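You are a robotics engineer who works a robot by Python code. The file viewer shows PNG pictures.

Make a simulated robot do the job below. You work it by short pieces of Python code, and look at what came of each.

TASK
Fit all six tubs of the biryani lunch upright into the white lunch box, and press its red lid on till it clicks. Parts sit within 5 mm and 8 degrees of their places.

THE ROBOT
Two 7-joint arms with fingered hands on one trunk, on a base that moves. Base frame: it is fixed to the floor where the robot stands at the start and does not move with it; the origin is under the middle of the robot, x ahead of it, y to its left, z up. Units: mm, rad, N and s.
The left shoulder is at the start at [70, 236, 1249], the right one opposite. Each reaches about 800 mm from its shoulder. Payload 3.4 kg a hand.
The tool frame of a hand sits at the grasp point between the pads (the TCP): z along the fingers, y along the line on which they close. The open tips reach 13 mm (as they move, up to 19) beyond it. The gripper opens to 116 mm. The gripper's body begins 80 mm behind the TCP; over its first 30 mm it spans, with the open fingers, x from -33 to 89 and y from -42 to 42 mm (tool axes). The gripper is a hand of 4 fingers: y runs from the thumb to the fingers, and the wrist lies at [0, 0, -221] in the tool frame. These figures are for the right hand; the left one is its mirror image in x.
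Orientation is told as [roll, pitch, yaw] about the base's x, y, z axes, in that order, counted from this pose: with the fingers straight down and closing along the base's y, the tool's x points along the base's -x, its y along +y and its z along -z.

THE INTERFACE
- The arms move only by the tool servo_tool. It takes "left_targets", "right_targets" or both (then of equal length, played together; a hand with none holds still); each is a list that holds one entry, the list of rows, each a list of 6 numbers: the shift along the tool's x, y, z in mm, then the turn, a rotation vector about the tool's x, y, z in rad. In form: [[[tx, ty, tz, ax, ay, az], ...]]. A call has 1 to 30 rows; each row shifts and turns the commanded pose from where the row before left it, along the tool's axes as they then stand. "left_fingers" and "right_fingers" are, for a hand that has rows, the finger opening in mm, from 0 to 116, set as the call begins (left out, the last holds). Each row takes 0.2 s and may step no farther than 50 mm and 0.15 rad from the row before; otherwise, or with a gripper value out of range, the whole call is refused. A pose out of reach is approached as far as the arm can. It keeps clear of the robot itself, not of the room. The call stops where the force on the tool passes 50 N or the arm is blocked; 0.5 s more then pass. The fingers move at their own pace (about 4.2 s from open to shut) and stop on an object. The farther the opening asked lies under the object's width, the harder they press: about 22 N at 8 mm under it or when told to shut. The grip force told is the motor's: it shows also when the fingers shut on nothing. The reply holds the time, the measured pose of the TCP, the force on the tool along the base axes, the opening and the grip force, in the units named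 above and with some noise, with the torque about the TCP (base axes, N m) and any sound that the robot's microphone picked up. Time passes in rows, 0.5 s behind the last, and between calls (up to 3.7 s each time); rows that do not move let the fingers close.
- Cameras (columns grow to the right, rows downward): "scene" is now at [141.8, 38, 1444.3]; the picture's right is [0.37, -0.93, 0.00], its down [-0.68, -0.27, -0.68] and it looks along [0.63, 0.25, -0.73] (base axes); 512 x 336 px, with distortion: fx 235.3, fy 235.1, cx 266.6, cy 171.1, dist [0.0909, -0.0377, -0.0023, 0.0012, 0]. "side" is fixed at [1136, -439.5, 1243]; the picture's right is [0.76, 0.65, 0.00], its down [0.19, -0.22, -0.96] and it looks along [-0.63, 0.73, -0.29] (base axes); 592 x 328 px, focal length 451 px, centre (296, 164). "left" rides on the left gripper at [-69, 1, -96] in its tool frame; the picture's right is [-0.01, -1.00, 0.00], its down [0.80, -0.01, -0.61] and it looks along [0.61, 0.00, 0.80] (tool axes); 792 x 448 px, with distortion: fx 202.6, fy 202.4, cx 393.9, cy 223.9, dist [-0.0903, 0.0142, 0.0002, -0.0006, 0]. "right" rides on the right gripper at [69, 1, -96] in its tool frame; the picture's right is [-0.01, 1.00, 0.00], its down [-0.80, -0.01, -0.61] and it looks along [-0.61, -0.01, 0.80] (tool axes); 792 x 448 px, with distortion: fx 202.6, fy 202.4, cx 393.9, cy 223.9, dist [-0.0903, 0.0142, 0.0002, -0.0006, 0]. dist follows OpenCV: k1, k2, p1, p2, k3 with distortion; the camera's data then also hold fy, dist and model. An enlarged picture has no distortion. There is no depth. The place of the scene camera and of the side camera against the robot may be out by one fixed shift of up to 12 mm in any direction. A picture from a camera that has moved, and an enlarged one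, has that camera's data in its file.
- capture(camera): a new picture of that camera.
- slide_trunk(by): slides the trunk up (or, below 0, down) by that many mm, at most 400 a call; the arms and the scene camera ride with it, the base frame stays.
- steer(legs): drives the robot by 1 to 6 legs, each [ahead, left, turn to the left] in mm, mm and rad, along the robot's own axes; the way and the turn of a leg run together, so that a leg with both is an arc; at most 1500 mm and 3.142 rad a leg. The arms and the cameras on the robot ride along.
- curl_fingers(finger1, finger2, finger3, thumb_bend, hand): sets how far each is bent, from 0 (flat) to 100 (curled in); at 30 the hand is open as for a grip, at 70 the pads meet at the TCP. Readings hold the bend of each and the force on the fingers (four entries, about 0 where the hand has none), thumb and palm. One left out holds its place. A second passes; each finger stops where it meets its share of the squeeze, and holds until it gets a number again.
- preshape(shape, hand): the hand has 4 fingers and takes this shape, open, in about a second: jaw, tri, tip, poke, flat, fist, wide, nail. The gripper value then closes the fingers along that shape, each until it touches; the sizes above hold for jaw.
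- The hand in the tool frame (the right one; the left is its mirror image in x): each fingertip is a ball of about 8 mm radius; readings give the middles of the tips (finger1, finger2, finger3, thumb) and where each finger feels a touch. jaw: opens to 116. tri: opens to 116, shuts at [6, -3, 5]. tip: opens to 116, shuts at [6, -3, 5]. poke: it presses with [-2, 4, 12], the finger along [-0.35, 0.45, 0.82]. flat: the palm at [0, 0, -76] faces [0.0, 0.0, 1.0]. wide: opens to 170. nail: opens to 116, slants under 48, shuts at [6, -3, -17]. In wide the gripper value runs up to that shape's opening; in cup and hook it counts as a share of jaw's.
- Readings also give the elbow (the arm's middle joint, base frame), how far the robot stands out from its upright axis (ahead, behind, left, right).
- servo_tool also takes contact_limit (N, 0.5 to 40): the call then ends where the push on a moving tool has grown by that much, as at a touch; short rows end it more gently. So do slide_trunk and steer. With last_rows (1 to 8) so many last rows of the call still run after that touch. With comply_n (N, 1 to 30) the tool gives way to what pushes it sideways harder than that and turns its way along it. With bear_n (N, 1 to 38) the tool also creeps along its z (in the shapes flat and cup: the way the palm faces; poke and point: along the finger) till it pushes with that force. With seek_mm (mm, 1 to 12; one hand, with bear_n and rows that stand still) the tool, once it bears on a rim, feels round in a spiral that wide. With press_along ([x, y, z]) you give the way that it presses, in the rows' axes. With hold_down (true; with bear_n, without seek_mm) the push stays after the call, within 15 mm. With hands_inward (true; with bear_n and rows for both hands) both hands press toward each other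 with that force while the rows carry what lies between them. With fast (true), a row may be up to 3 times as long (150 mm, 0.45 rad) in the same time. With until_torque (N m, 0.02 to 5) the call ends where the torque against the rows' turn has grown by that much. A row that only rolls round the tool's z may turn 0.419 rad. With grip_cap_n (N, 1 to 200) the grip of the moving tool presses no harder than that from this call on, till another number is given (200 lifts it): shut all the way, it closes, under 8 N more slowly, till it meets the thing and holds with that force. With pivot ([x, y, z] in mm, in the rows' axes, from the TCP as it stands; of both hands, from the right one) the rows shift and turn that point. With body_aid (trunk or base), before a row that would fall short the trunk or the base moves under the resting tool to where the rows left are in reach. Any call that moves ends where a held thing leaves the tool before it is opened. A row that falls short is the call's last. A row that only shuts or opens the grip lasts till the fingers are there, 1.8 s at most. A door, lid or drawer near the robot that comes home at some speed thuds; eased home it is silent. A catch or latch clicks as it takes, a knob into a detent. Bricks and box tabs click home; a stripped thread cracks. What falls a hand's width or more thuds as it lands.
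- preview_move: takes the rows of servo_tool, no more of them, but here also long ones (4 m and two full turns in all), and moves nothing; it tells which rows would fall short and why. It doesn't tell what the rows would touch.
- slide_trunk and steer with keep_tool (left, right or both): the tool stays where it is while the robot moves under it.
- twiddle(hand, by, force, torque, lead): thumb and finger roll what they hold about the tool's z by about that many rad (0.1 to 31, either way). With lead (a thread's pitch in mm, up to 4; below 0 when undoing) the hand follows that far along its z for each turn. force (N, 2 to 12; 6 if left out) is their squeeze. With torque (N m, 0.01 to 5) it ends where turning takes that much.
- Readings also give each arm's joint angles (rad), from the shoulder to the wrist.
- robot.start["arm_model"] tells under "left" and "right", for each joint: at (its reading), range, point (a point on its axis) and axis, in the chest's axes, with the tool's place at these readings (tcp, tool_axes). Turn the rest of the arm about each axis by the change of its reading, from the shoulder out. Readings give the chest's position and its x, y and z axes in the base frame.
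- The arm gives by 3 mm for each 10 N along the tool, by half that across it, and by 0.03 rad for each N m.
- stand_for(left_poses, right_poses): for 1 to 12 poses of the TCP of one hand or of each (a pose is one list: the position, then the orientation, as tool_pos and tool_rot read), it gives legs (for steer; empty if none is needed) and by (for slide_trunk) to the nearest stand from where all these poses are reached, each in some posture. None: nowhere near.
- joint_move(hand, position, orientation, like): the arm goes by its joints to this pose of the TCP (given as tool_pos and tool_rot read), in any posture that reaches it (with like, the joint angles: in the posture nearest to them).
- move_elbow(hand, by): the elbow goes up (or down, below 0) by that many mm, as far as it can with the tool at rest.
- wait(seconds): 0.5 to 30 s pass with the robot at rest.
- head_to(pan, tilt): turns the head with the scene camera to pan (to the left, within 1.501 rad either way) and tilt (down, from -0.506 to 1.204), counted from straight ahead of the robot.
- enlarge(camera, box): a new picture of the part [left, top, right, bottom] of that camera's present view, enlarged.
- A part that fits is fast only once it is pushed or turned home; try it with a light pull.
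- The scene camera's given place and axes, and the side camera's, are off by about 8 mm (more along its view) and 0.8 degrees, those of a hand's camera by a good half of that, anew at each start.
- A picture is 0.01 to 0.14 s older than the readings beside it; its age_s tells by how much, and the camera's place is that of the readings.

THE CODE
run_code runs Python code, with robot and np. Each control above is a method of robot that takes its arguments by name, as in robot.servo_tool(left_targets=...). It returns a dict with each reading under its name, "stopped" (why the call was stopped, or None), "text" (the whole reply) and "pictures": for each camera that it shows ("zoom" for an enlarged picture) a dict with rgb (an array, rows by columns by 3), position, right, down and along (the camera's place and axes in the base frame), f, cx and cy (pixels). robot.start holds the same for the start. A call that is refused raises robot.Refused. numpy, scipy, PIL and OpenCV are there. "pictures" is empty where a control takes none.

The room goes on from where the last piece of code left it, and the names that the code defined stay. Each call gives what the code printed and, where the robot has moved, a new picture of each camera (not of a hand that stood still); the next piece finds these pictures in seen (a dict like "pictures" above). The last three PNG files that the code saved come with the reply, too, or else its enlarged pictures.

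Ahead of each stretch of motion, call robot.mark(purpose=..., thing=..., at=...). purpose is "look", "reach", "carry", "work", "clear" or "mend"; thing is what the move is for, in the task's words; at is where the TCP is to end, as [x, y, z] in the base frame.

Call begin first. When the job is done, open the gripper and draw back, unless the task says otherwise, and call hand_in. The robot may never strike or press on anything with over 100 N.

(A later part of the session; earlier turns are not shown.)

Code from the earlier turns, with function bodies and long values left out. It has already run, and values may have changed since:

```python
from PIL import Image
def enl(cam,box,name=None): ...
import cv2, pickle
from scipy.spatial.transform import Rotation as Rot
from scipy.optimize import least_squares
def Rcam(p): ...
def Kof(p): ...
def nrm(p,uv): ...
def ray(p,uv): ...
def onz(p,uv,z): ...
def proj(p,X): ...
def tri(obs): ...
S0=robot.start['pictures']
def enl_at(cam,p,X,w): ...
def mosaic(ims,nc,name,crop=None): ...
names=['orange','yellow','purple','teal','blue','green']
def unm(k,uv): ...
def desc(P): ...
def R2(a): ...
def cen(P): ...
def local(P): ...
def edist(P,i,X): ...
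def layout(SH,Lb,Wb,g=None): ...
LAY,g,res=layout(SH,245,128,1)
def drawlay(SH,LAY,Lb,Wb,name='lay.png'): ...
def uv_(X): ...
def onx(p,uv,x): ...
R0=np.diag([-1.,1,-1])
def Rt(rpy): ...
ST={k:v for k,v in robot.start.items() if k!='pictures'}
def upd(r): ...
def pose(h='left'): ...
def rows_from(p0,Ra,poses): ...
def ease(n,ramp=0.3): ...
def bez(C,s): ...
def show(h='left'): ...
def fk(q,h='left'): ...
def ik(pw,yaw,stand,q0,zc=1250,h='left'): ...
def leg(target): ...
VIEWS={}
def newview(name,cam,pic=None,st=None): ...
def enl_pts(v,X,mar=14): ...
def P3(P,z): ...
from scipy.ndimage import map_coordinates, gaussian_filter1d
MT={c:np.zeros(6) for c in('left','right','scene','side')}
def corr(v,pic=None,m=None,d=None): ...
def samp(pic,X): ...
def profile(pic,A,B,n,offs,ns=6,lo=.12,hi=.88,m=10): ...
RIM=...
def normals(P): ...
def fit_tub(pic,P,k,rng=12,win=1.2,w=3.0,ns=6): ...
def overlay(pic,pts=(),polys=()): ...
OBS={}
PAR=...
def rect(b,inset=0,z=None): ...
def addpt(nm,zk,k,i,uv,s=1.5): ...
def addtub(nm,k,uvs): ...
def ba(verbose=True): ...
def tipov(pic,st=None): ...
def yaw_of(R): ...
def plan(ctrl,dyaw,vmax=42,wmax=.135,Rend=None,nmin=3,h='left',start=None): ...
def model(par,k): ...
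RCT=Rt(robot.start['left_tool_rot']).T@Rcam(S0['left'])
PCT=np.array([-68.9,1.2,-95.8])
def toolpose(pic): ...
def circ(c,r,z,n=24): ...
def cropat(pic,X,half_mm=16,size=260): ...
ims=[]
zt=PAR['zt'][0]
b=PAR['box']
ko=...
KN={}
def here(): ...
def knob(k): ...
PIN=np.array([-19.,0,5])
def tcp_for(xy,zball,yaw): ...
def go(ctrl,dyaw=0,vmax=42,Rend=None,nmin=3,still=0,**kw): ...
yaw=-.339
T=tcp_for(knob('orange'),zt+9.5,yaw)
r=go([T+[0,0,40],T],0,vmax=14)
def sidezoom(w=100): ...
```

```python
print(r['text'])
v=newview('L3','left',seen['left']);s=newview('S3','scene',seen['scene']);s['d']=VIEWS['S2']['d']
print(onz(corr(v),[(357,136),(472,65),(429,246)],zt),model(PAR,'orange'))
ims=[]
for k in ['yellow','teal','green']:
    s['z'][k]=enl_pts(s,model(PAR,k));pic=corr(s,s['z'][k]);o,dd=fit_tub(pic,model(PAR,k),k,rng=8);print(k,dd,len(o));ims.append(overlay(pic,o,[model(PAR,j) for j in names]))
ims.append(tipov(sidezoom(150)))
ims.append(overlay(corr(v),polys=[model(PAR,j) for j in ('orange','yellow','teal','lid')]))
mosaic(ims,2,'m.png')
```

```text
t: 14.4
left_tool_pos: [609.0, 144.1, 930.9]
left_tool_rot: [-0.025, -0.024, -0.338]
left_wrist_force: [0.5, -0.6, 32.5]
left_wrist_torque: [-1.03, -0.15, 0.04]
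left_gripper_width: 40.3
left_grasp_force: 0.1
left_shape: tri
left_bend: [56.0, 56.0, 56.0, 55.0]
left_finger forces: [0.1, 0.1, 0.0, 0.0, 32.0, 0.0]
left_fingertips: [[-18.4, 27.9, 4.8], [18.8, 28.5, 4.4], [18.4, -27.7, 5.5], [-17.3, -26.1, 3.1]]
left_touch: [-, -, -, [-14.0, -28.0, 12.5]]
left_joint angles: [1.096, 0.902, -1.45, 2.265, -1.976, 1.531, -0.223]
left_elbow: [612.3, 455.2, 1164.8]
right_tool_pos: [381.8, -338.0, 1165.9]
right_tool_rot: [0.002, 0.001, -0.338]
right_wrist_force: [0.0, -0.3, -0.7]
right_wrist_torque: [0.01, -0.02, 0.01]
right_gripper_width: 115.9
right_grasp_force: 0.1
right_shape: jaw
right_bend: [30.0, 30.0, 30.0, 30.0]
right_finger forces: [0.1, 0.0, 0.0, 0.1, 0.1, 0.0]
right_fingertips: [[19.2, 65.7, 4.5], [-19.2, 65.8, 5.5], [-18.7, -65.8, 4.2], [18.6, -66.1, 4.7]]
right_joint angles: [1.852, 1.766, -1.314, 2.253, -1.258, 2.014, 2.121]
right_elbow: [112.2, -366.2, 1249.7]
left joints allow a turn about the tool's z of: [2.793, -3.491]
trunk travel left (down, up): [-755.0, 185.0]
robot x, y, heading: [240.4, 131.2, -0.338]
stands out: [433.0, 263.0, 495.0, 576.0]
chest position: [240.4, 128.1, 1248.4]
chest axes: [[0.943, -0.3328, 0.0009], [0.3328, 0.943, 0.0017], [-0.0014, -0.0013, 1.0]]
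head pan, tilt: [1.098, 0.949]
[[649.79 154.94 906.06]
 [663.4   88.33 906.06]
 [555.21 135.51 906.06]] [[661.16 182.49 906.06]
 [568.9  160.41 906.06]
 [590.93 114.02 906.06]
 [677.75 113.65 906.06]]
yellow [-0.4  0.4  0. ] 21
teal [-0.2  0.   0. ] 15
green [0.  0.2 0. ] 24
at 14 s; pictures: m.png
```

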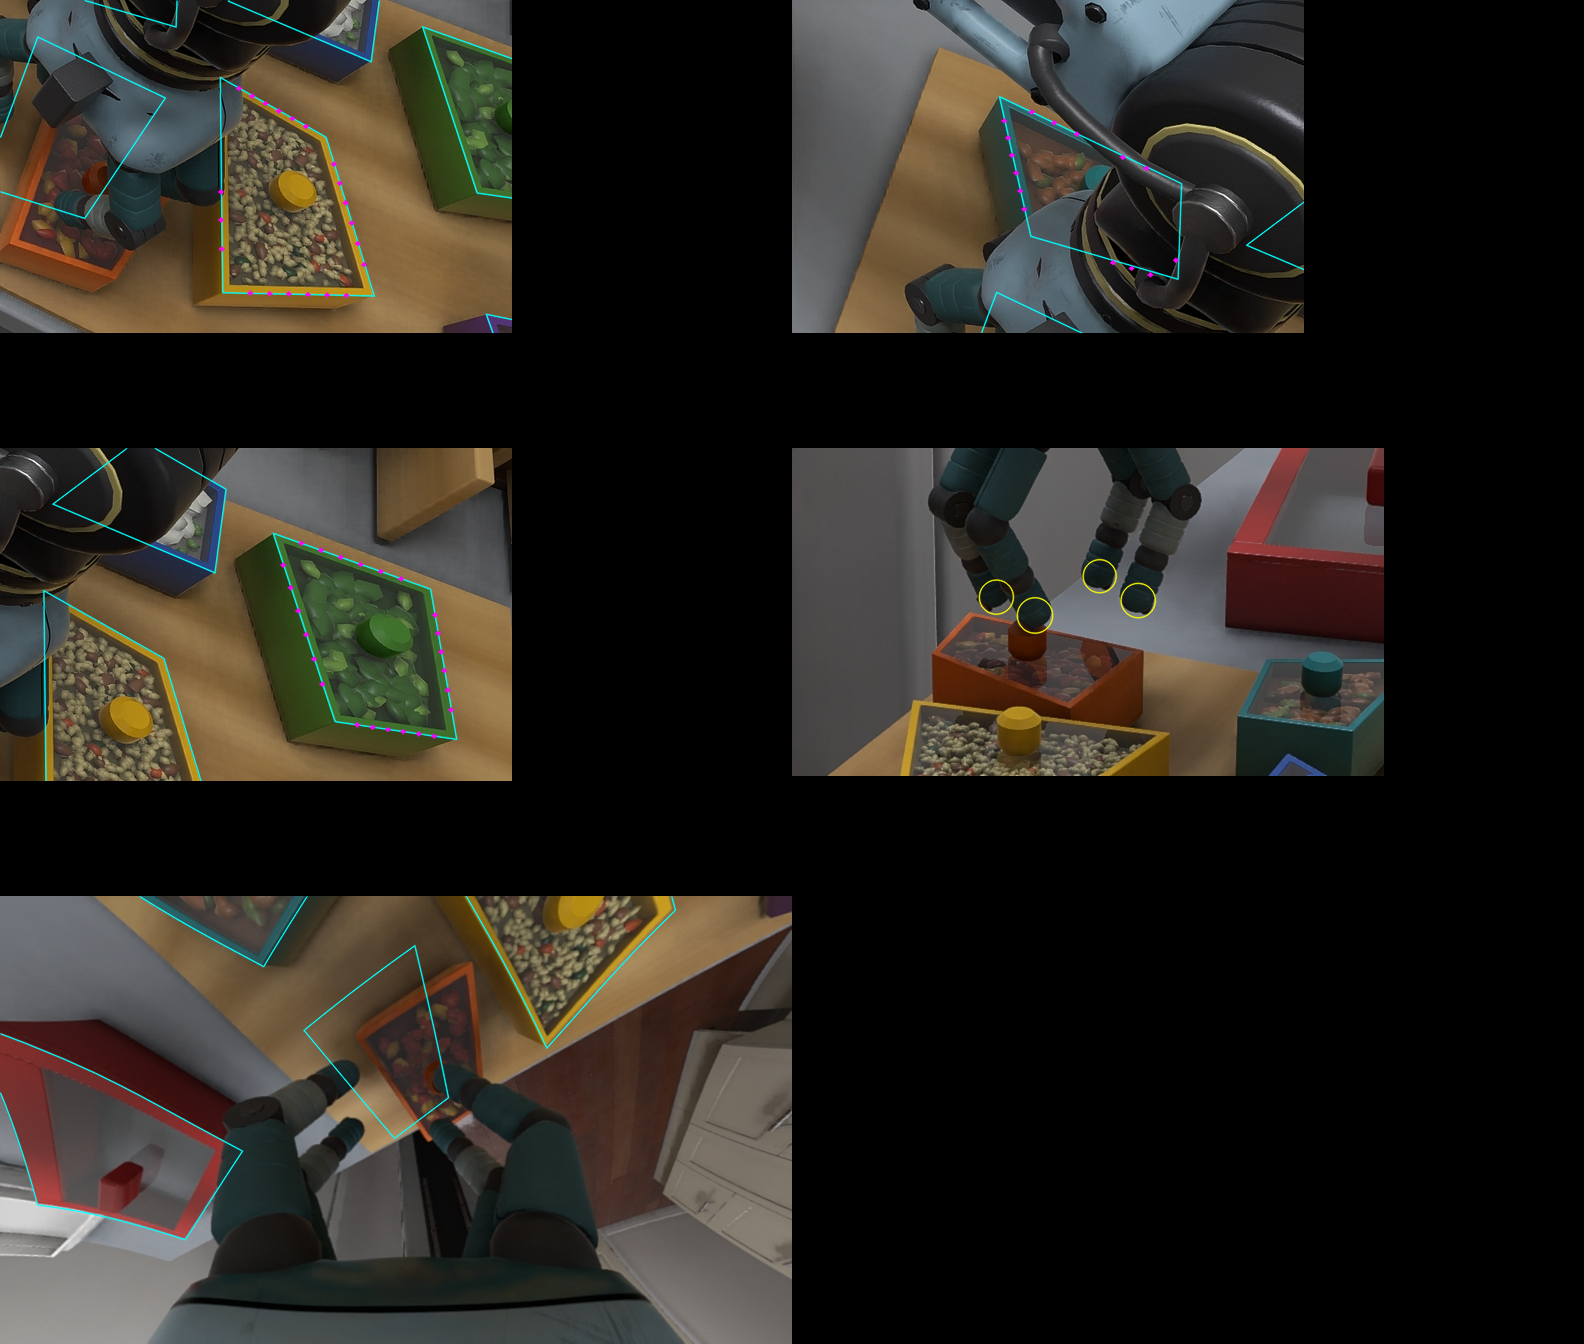

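```python
CMD=[T.copy(),Rt([0,0,yaw])]
T2=T+[-13,-26,18]
pts=[T+[0,0,8],T+[0,0,17],T+[-1.5,-3,21],T+[-6,-12,21],T+[-11,-22,20],T2]
rows=rows_from(*CMD,[(q,CMD[1]) for q in pts])
robot.mark(purpose='mend',thing='orange tub',at=list(T2))
r=upd(robot.servo_tool(left_targets=[rows]));show();CMD[0]=T2
print(here()[0],T2)
SH={k:local(model(PAR,k))[0] for k in names}
for k in names: SH[k]=SH[k]-SH[k].mean(0)     # origin at the knob
TP={k:np.r_[knob(k),local(model(PAR,k))[2]] for k in names}
def poly(k,x,z): return P3(SH[k]@R2(x[2]).T+x[:2],z)
def eres(P,pic,o):
    I=np.array([a[0] for a in o]);d=np.array([a[2] for a in o])@Rcam(pic).T;n=np.cross(P[(I+1)%4]-P[I],d);return ((P[I]-pic['position'])*n).sum(1)/np.linalg.norm(n,axis=1)
def locate(v,k,x0,z,rng=6):
    v['z'][k]=enl_pts(v,poly(k,x0,z));pic=corr(v,v['z'][k]);x=np.array(x0,float)
    for it in range(2):
        o,dd=fit_tub(pic,poly(k,x,z),k,rng=rng if it==0 else 1);x[:2]+=dd[:2]
        s=least_squares(lambda x:eres(poly(k,x,z),pic,o),x,loss='cauchy',f_scale=.3);x=s.x
    print(k,x[:2],round(np.degrees(x[2]),2),'moved',x[:2]-x0[:2],round(np.degrees(x[2]-x0[2]),2),len(o),'med',np.median(abs(s.fun)).round(2))
    return x,overlay(pic,o,[poly(k,x,z)])
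v=newview('L4','left')
TP['orange'],im=locate(v,'orange',TP['orange']+[-13,-26,0],zt)
x,im2=locate(v,'yellow',TP['yellow'],zt)
mosaic([im,im2],2,'m.png')
```

```text
t 16.2 stop None ('tool_pos', [594.3, 120.5, 935.1]) ('tool_rot', [0.003, -0.001, -0.338]) ('wrist_force', [0.3, -0.5, -1.1]) ('wrist_torque', [0.06, 0.01, -0.02]) ('gripper_width', 39.4) ('grasp_force', 0.0) ('joint angles', [1.115, 0.775, -1.454, 2.232, -1.955, 1.609, -0.138]) ('elbow', [628.2, 422.2, 1156.4])
[594.9  121.26 935.5 ] [593.77 122.96 938.56]
orange [610.26 115.01] -167.29 moved [-1.42 -1.64] -0.75 22 med 0.01
yellow [672.85  44.76] -154.66 moved [ 1.05 -0.4 ] -0.05 10 med 0.01
at 16 s; pictures: scene, left, side, m.png
```

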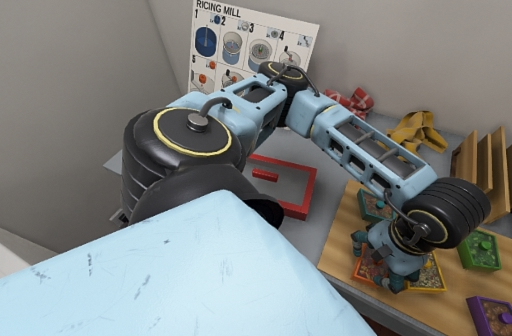

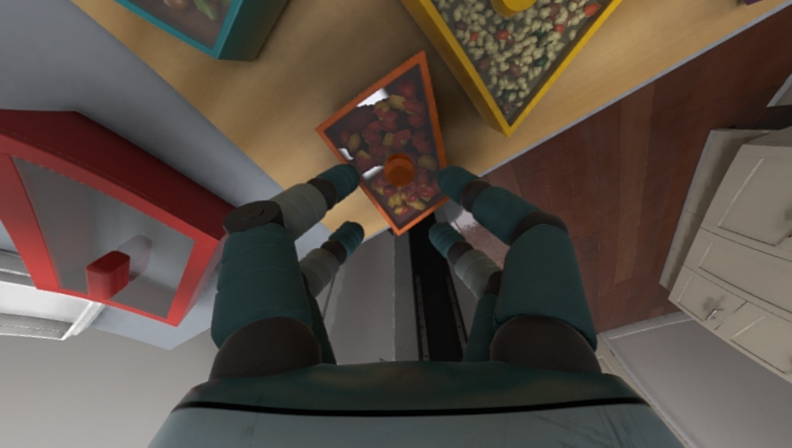

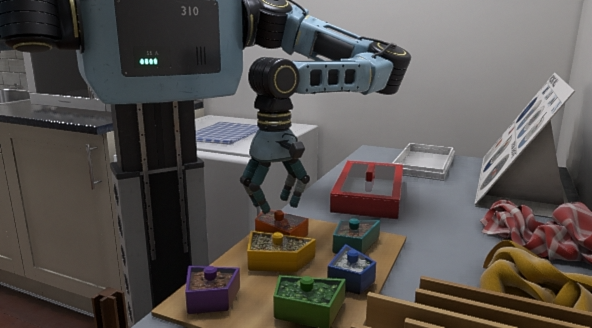

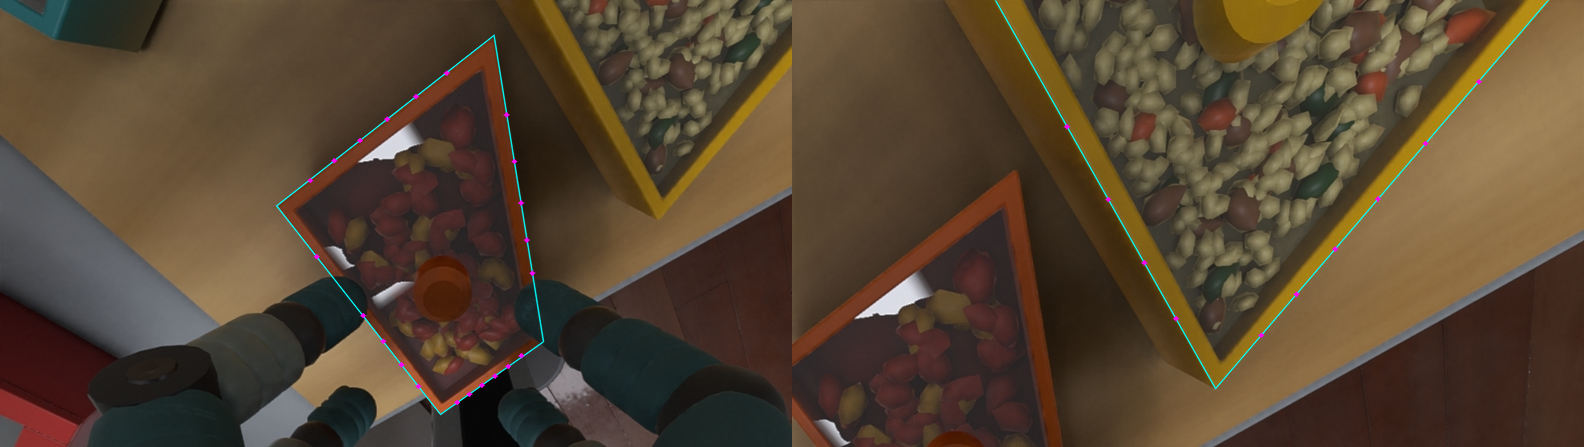

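```python
def cam_in_tool(pic):
    q=dict(pic);m=MT['left'];q['position']=PCT+RCT@m[:3];R=RCT@Rot.from_rotvec(m[3:]/1000).as_matrix();q['right'],q['down'],q['along']=R.T;return q
def locate4(v,k,x0,z):
    pic=corr(v,v['z'][k]);o,dd=fit_tub(pic,poly(k,x0,z),k,rng=1)
    s=least_squares(lambda x:eres(poly(k,x,x[3]),pic,o),np.r_[x0,z],loss='cauchy',f_scale=.3);return s.x
x4=locate4(v,'orange',TP['orange'],zt);print(x4)
T=tcp_for(TP['orange'][:2],zt+9.5,yaw);print(T)
robot.mark(purpose='reach',thing='orange tub',at=list(T))
r=go([T+[0,0,8],T],0,vmax=5,contact_limit=3)
v=newview('L5','left');x,im=locate(v,'orange',TP['orange'],zt);x4=locate4(v,'orange',x,zt)
p,R=toolpose(v['pic']);print(p,x4,'knob in tool',R.T@(np.r_[x[:2],zt]-p),R.T@(np.r_[x4[:2],x4[3]]-p))
mosaic([sidezoom()['rgb'],im],2,'a.png')
```

```text
[610.22 115.    -2.92 905.89]
[592.34 121.33 920.56]
t 17.4 stop None ('tool_pos', [592.7, 120.9, 921.6]) ('tool_rot', [0.003, -0.001, -0.338]) ('wrist_force', [-0.2, 0.6, -0.2]) ('wrist_torque', [-0.01, 0.0, 0.01]) ('gripper_width', 39.4) ('grasp_force', 0.0) ('joint angles', [1.091, 0.77, -1.478, 2.218, -1.993, 1.585, -0.14]) ('elbow', [624.8, 425.1, 1154.3])
4 rows ["left joints allow a turn about the tool's z of: [2.967, -3.316]"]
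orange [609.62 118.79] -166.83 moved [-0.64  3.78] 0.46 13 med 0.15
[593.81 119.74 921.02] [609.68 118.91  -2.92 906.57] knob in tool [-15.24   4.33  14.97] [-15.26   4.47  14.45]
at 17 s; pictures: scene, left, side, a.png
```

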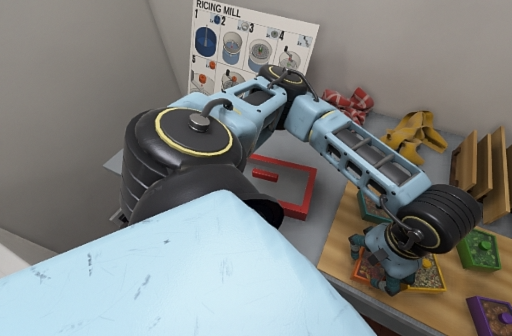

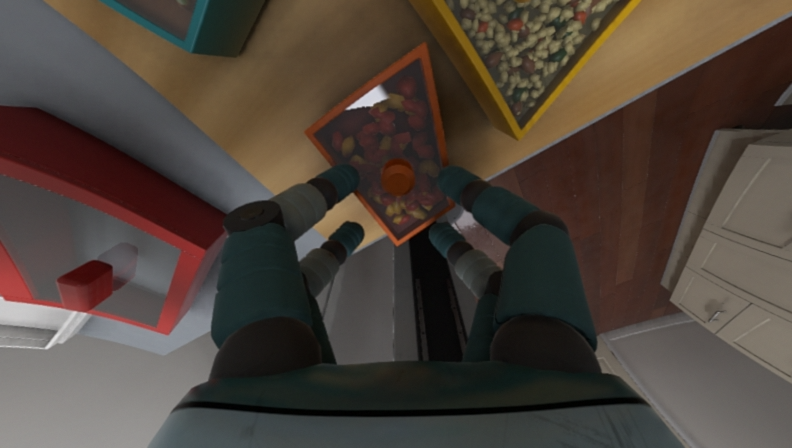

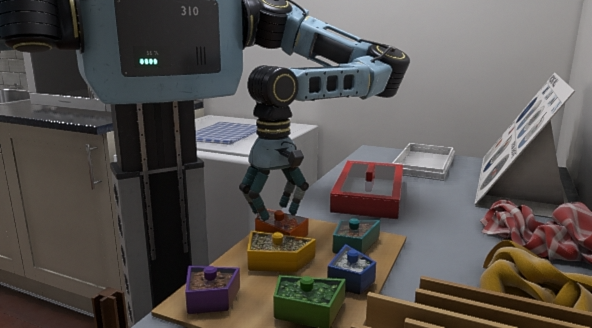

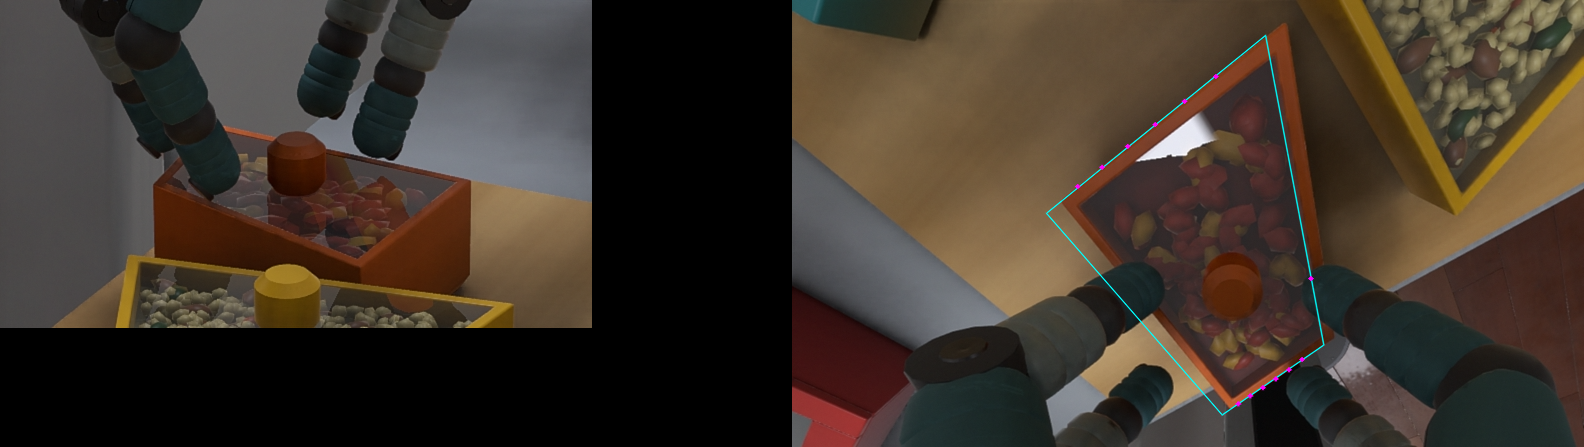

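```python
def fit_tub(pic,P,k,rng=12,win=1.2,w=3.0,ns=8):
    offs=np.arange(-rng-8,rng+8.01,.1);N=normals(P);pr=[profile(pic,P[i],P[(i+1)%4],N[i],offs,ns,.08,.92) for i in range(4)]
    sc=[];LK=[];W=int(w*10);rc=np.array(RIM[k],float)
    for c,g,ok,C in pr:
        cn=np.linalg.norm(c,axis=2);ang=np.arccos(np.clip(c@rc/(cn+1e-6)/np.linalg.norm(rc),-1,1))
        lk=np.exp(-(ang/.2)**4)*np.clip((cn/np.linalg.norm(rc)-.25)/.3,0,1)*ok
        lk=np.stack([np.roll(lk,j,1) for j in range(4,W-3)]).mean(0);LK.append(lk)
        gs=gaussian_filter1d(np.tanh(g/40),3,axis=1)
        sc.append(((gs+np.roll(gs,W,1))*(.3+lk)+.7*lk-np.stack([np.roll(gs,j,1) for j in range(11,W-10)]).mean(0)).mean(0))
    ex=P[1]-P[0];ex/=np.linalg.norm(ex);ey=-N[0]
    dd=np.arange(-rng,rng+.01,.2);DX,DY=np.meshgrid(dd,dd)
    S=sum(np.interp(DX*(N[i]@ex)+DY*(N[i]@ey),offs,gaussian_filter1d(sc[i],4)) for i in range(4));j=np.argmax(S);d=DX.flat[j]*ex+DY.flat[j]*ey
    out=[]
    for i,(c,g,ok,C) in enumerate(pr):
        o=d@N[i];m=np.abs(offs-o)<win;o=offs[m][np.argmax(sc[i][m])];m=np.where(np.abs(offs-o)<1.0)[0]
        for s in range(ns):
            j=m[np.argmax(g[s,m])]
            if ok[s,m].all() and j not in(m[0],m[-1]) and g[s,j]>10 and LK[i][s,j]>.3:
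                uv=proj(pic,C[s]+offs[j]*N[i])[0];out.append((i,uv,nrm(pic,uv)[0]))
    return out,d
x,im=locate(v,'orange',TP['orange'],zt);x4=locate4(v,'orange',x,zt)
p,R=toolpose(v['pic']);print(p,x4,'knob in tool',R.T@(np.r_[x[:2],zt]-p),R.T@(np.r_[x4[:2],x4[3]]-p))
z=corr(v,enl('left',[325,140,465,219]))
z['rgb']=overlay(z,polys=[circ(x,6,zt+16),circ(x,9,zt+13)])
mosaic([im,z['rgb']],2,'a.png')
```

```text
orange [610.95 114.03] -167.21 moved [ 0.69 -0.98] 0.08 23 med 0.13
[593.81 119.74 921.02] [610.85 114.03  -2.92 905.33] knob in tool [-18.07   0.28  14.96] [-17.98   0.25  15.69]
at 17 s; pictures: a.png
```

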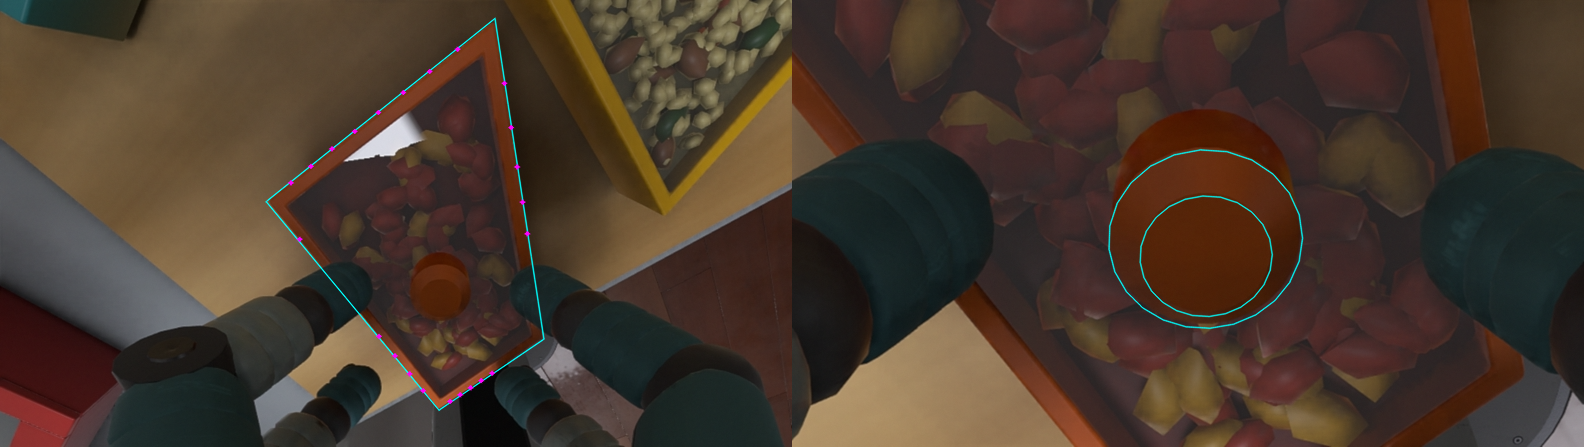

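```python
r=upd(robot.servo_tool(left_targets=[[[0.9,0.2,0.9,0,0,0]]+[[0]*6]*6],left_fingers=8,grip_cap_n=16));show()
print({k:ST.get('left_'+k) for k in('finger forces','fingertips','touch','bend')})
def inhand(k,x0,rng=5):
    # x: knob foot in tool frame (3), yaw about up, tilt about tool x,y
    v={'cam':'left','pic':cam_in_tool(robot.capture(camera='left')['pictures']['left'])}
    x=np.array(x0,float);pic=cam_in_tool(enl_pts(v,hpoly(k,x),18))
    for it in range(3):
        o,dd=fit_tub(pic,hpoly(k,x),k,rng=rng if it==0 else 1,win=2.5 if it==0 else 1.2);x[:3]+=dd
        s=least_squares(lambda y:np.r_[eres(hpoly(k,y),pic,o),(y[2]-x0[2])*.05,(y[4:]-x0[4:])*2],x,loss='cauchy',f_scale=.3);x=s.x
    print('inhand',k,x[:3],np.degrees(x[3:]),len(o),np.median(abs(s.fun)).round(2))
    return x,overlay(pic,o,[hpoly(k,x),circ([0,0],6,16)@hR(x).T+x[:3]])
def hR(x): return Rot.from_rotvec([x[4],x[5],0]).as_matrix()@R0@Rot.from_euler('z',x[3]).as_matrix()
def hpoly(k,x,dz=0): return P3(SH[k],dz)@hR(x).T+x[:3]
H,im=inhand('orange',np.array([-19,0,14.5,TP['orange'][2]-yaw,0,0]));print(np.degrees(TP['orange'][2]-yaw))
mosaic([sidezoom()['rgb'],im],2,'a.png')
```

```text
t 19.3 stop None ('tool_pos', [591.0, 122.0, 920.2]) ('tool_rot', [0.003, -0.001, -0.338]) ('wrist_force', [-1.2, 1.0, 0.0]) ('wrist_torque', [0.01, 0.02, -0.01]) ('gripper_width', 12.8) ('grasp_force', 13.5) ('joint angles', [1.087, 0.771, -1.482, 2.22, -1.998, 1.581, -0.14]) ('elbow', [624.2, 426.4, 1147.8])
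{'finger forces': [13.4, 0.0, 0.0, 0.1, 13.4, 0.0], 'fingertips': [[-18.8, 14.1, 4.1], [19.3, 5.7, 0.8], [18.9, -4.6, 0.6], [-19.7, -14.0, 3.8]], 'touch': [[-18.2, 8.4, 3.4], None, None, [-18.6, -7.6, 3.7]], 'bend': [66.0, 72.0, 72.0, 65.0]}
inhand orange [-18.77   0.46  13.42] [-147.5     1.54   -0.53] 17 0.04
-147.86514492313265
at 19 s; pictures: scene, left, side, a.png
```

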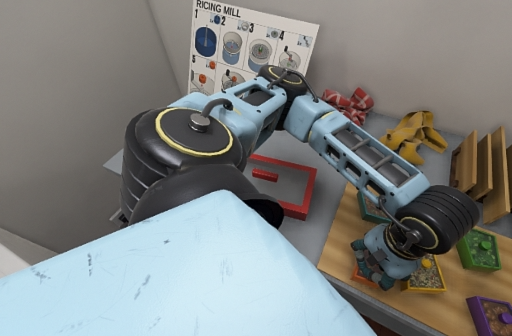

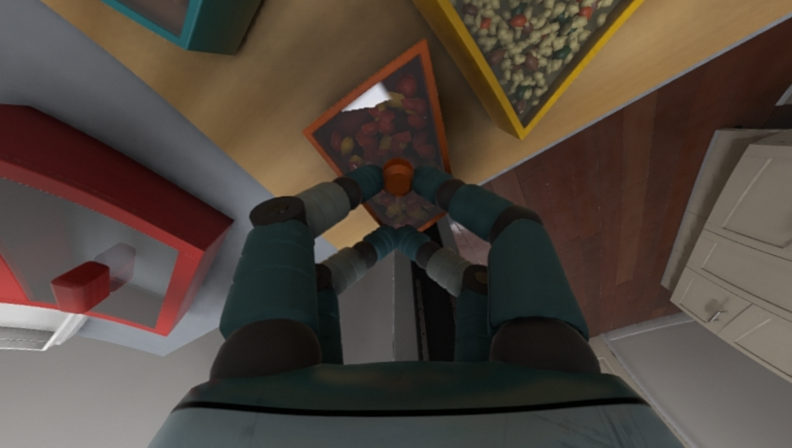

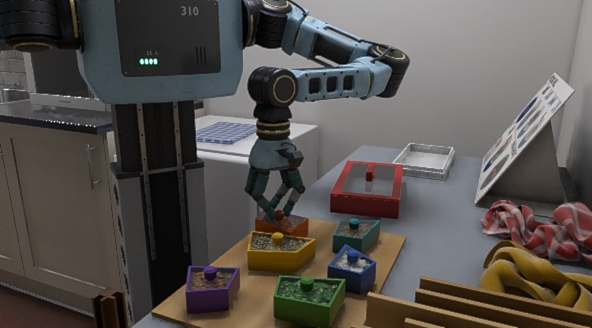

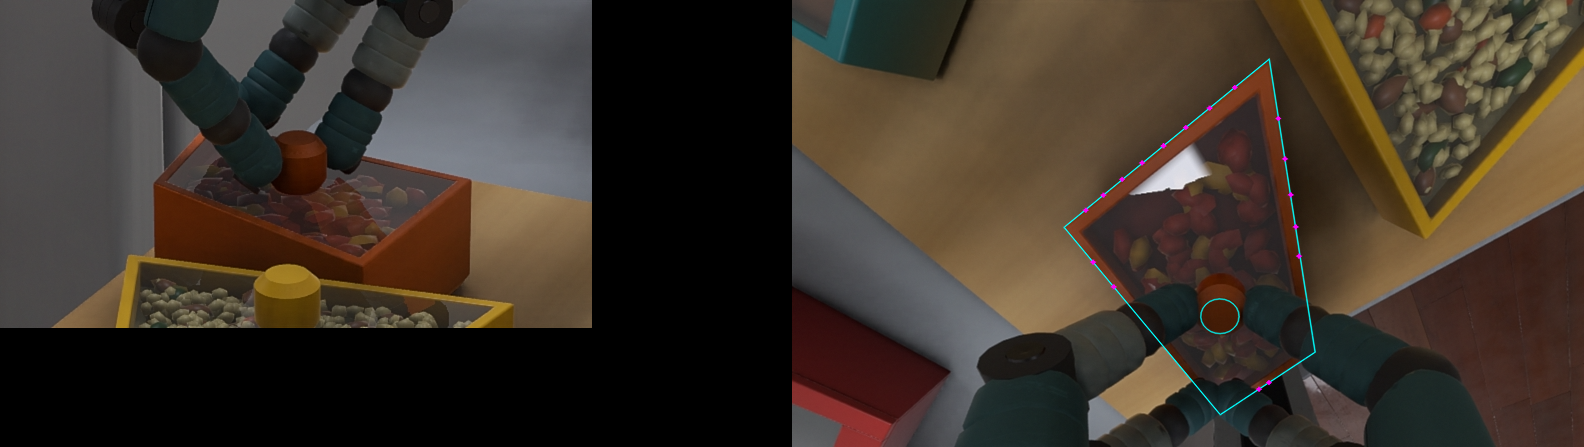

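```python
def relayout():
    global LAY
    b=PAR['box'];LAY,g,res=layout(SH,b[3]-2*b[6],b[4]-2*b[6],1);print('gaps',g,'res',np.abs(res).max().round(2))
relayout()
def slot(k,b=None,L=None):
    b=PAR['box'] if b is None else b;L=(L or LAY)[k];return np.r_[b[:2]+R2(b[2])@L[:2],b[2]+L[2]]
wrap=lambda a:(a+np.pi)%(2*np.pi)-np.pi
s_=slot('orange');yawp=yaw+wrap(s_[2]-TP['orange'][2]);Tp=tcp_for(s_[:2],950,yawp);print(Tp,np.degrees(yawp))
robot.mark(purpose='carry',thing='orange tub',at=[*Tp[:2],913])
p,R=here()
r=go([p+[0,0,55]],0,vmax=14)
print({k:ST.get('left_'+k) for k in('finger forces','fingertips','touch','bend')})
H,im=inhand('orange',H)
mosaic([sidezoom(130)['rgb'],im],2,'a.png')
rows=plan([[700,180,1030],[740,560,1040],Tp+[0,0,70],Tp],yawp-yaw,start=here());print(len(rows),robot.preview_move(left_targets=[rows])['text'])
```

```text
gaps [1.61 1.61] res 0.21
[532.78 794.46 955.  ] 74.58828192906559
t 21.1 stop None ('tool_pos', [592.8, 121.8, 974.5]) ('tool_rot', [0.003, -0.001, -0.338]) ('wrist_force', [0.2, 0.4, -1.8]) ('wrist_torque', [-0.03, 0.02, 0.01]) ('gripper_width', 12.6) ('grasp_force', 12.1) ('joint angles', [1.173, 0.775, -1.381, 2.281, -1.848, 1.684, -0.108]) ('elbow', [630.9, 421.6, 1171.4])
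6 rows ["left joints allow a turn about the tool's z of: [2.793, -3.142]"]
{'finger forces': [12.3, 0.0, 0.1, 0.0, 12.3, 0.1], 'fingertips': [[-18.8, 14.1, 4.1], [19.3, 5.7, 0.8], [18.9, -4.6, 0.6], [-19.7, -14.0, 3.8]], 'touch': [[-18.2, 8.8, 4.2], None, None, [-19.5, -9.5, 4.1]], 'bend': [66.0, 72.0, 72.0, 65.0]}
inhand orange [-18.37   0.64  13.35] [-147.74    2.78   -1.01] 14 0.0
23 every row is in reach
left fingertips at the last pose, as now bent (base frame): [[525.0, 816.0, 951.0], [522.0, 777.0, 954.0], [533.0, 774.0, 953.0], [552.0, 809.0, 951.0]]
at 21 s; pictures: scene, left, side, a.png
```

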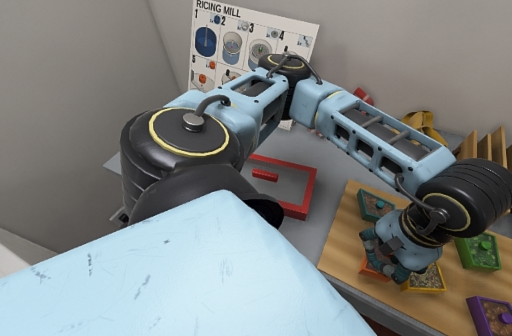

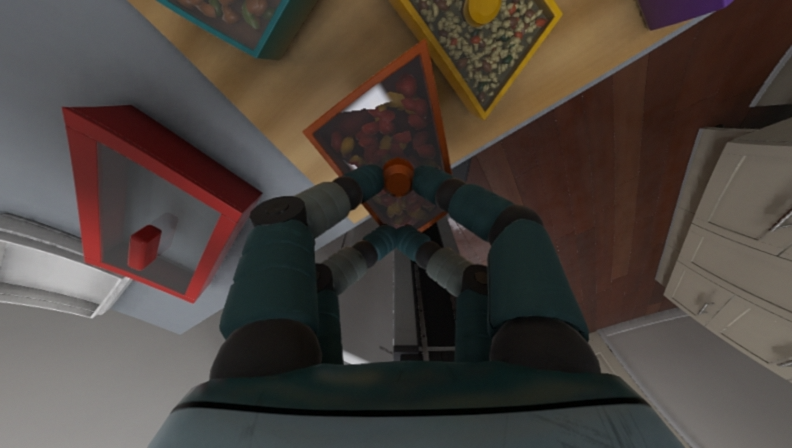

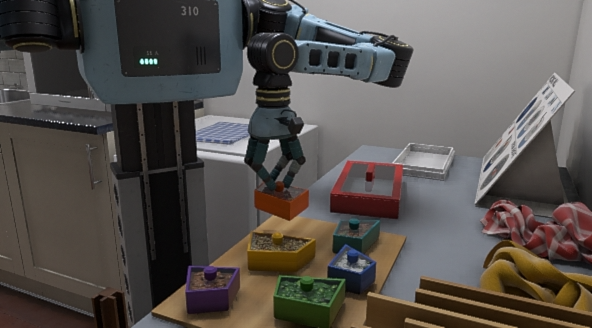

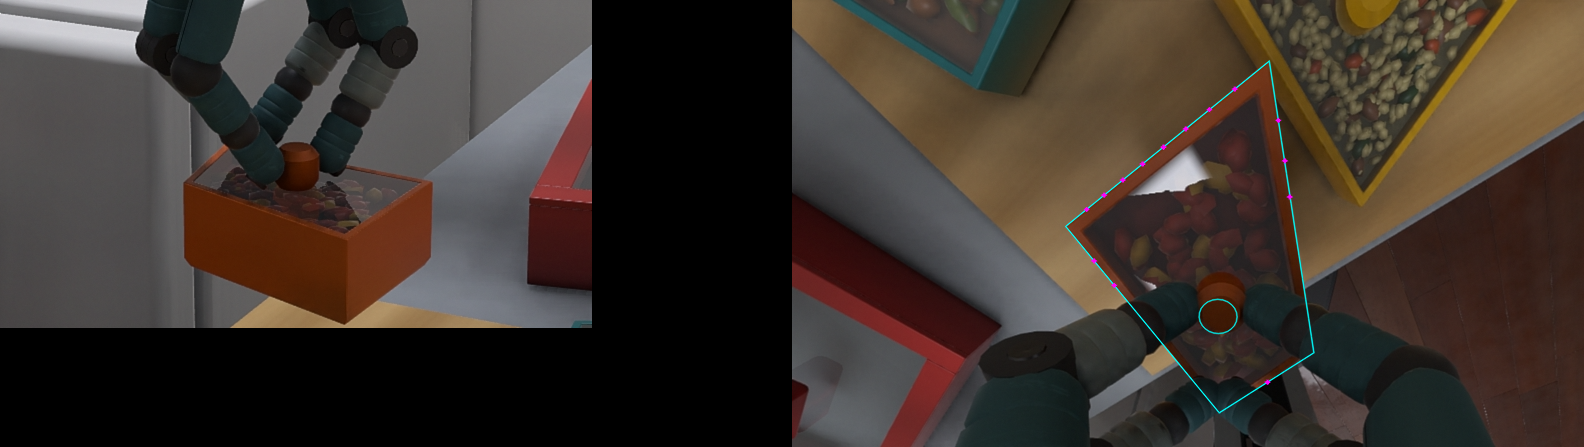

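```python
v=newview('L6','left')
for k in ['yellow','lid']: v['z'][k]=enl_pts(v,model(PAR,k))
OBS['L6','yellow']=fit_tub(corr(v,v['z']['yellow']),model(PAR,'yellow'),'yellow',rng=3)[0]
Tp[2]=960
r=go([[700,180,1030],[740,560,1040],Tp+[0,0,70],Tp],yawp-yaw)
v=newview('L7','left');v['z']['box']=enl_pts(v,model(PAR,'box'))
b=PAR['box']
Image.fromarray(overlay(corr(v,v['z']['box']),polys=[rect(b),rect(b,b[6])])).save('a.png')
H,im=inhand('orange',H)
Image.fromarray(im).save('b.png')
```

```text
t 26.8 stop None ('tool_pos', [533.3, 793.6, 960.6]) ('tool_rot', [0.003, -0.001, 1.3]) ('wrist_force', [0.0, -0.2, -1.8]) ('wrist_torque', [-0.01, -0.01, -0.04]) ('gripper_width', 12.7) ('grasp_force', 11.9) ('joint angles', [1.333, 2.257, -1.791, 1.319, -1.316, 1.225, -0.93]) ('elbow', [323.5, 592.6, 1278.9])
23 rows ["left joints allow a turn about the tool's z of: [2.094, -4.887]"]
inhand orange [-18.64   0.3   14.46] [-147.42   -0.03    1.1 ] 20 0.0
at 27 s; pictures: scene, left, side, a.png, b.png
```

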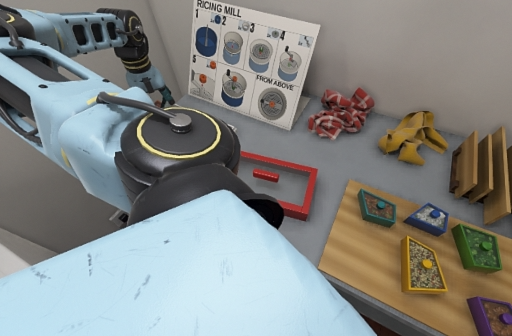

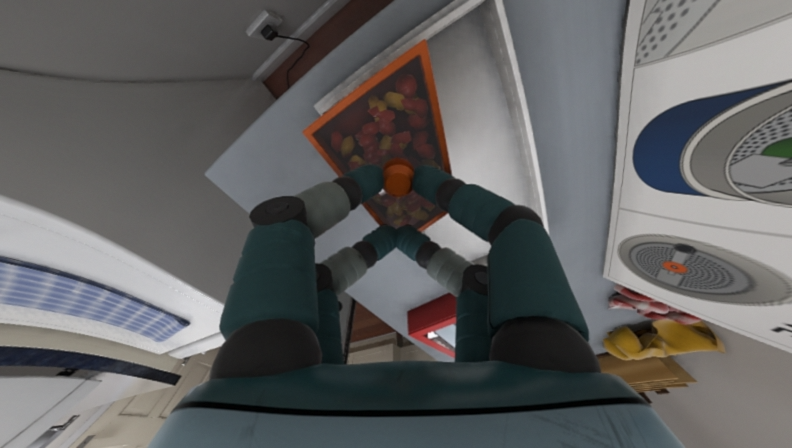

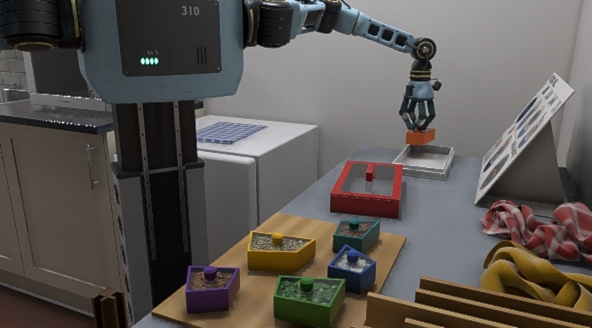

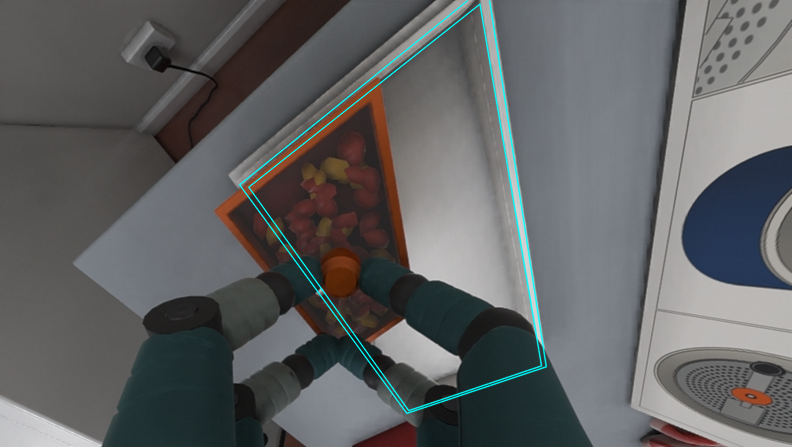

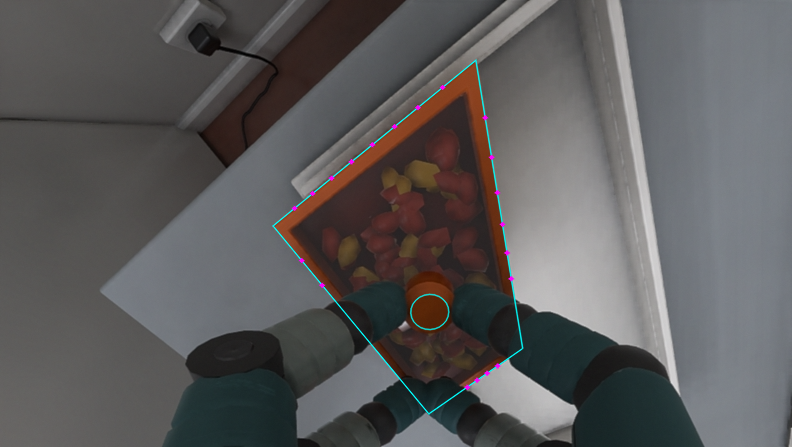

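```python
zs=[enl('left',bx) for bx in ([400,0,532,75],[440,60,640,173],[390,205,522,280],[290,55,422,130])]
for i,z in enumerate(zs): v['z']['b%d'%i]=z
def dots(pic,polys,n=60,cols=[(0,255,255),(255,0,255),(255,255,0),(0,255,0)]):
    im=pic['rgb'].copy()
    for j,P in enumerate(polys):
        X=np.concatenate([np.linspace(P[i],P[(i+1)%len(P)],max(2,int(np.linalg.norm(P[i]-P[(i+1)%len(P)])/5))) for i in range(len(P))])
        for uv in np.clip(proj(pic,X),-1e4,1e4): cv2.circle(im,tuple(map(int,uv*16)),18,cols[j%4],-1,cv2.LINE_AA,4)
    return im
mosaic([dots(corr(v,z),[rect(b),rect(b,b[6]),rect(b,b[6],b[5]-24)]) for z in zs],2,'a.png')
```

```text
at 27 s; pictures: a.png
```

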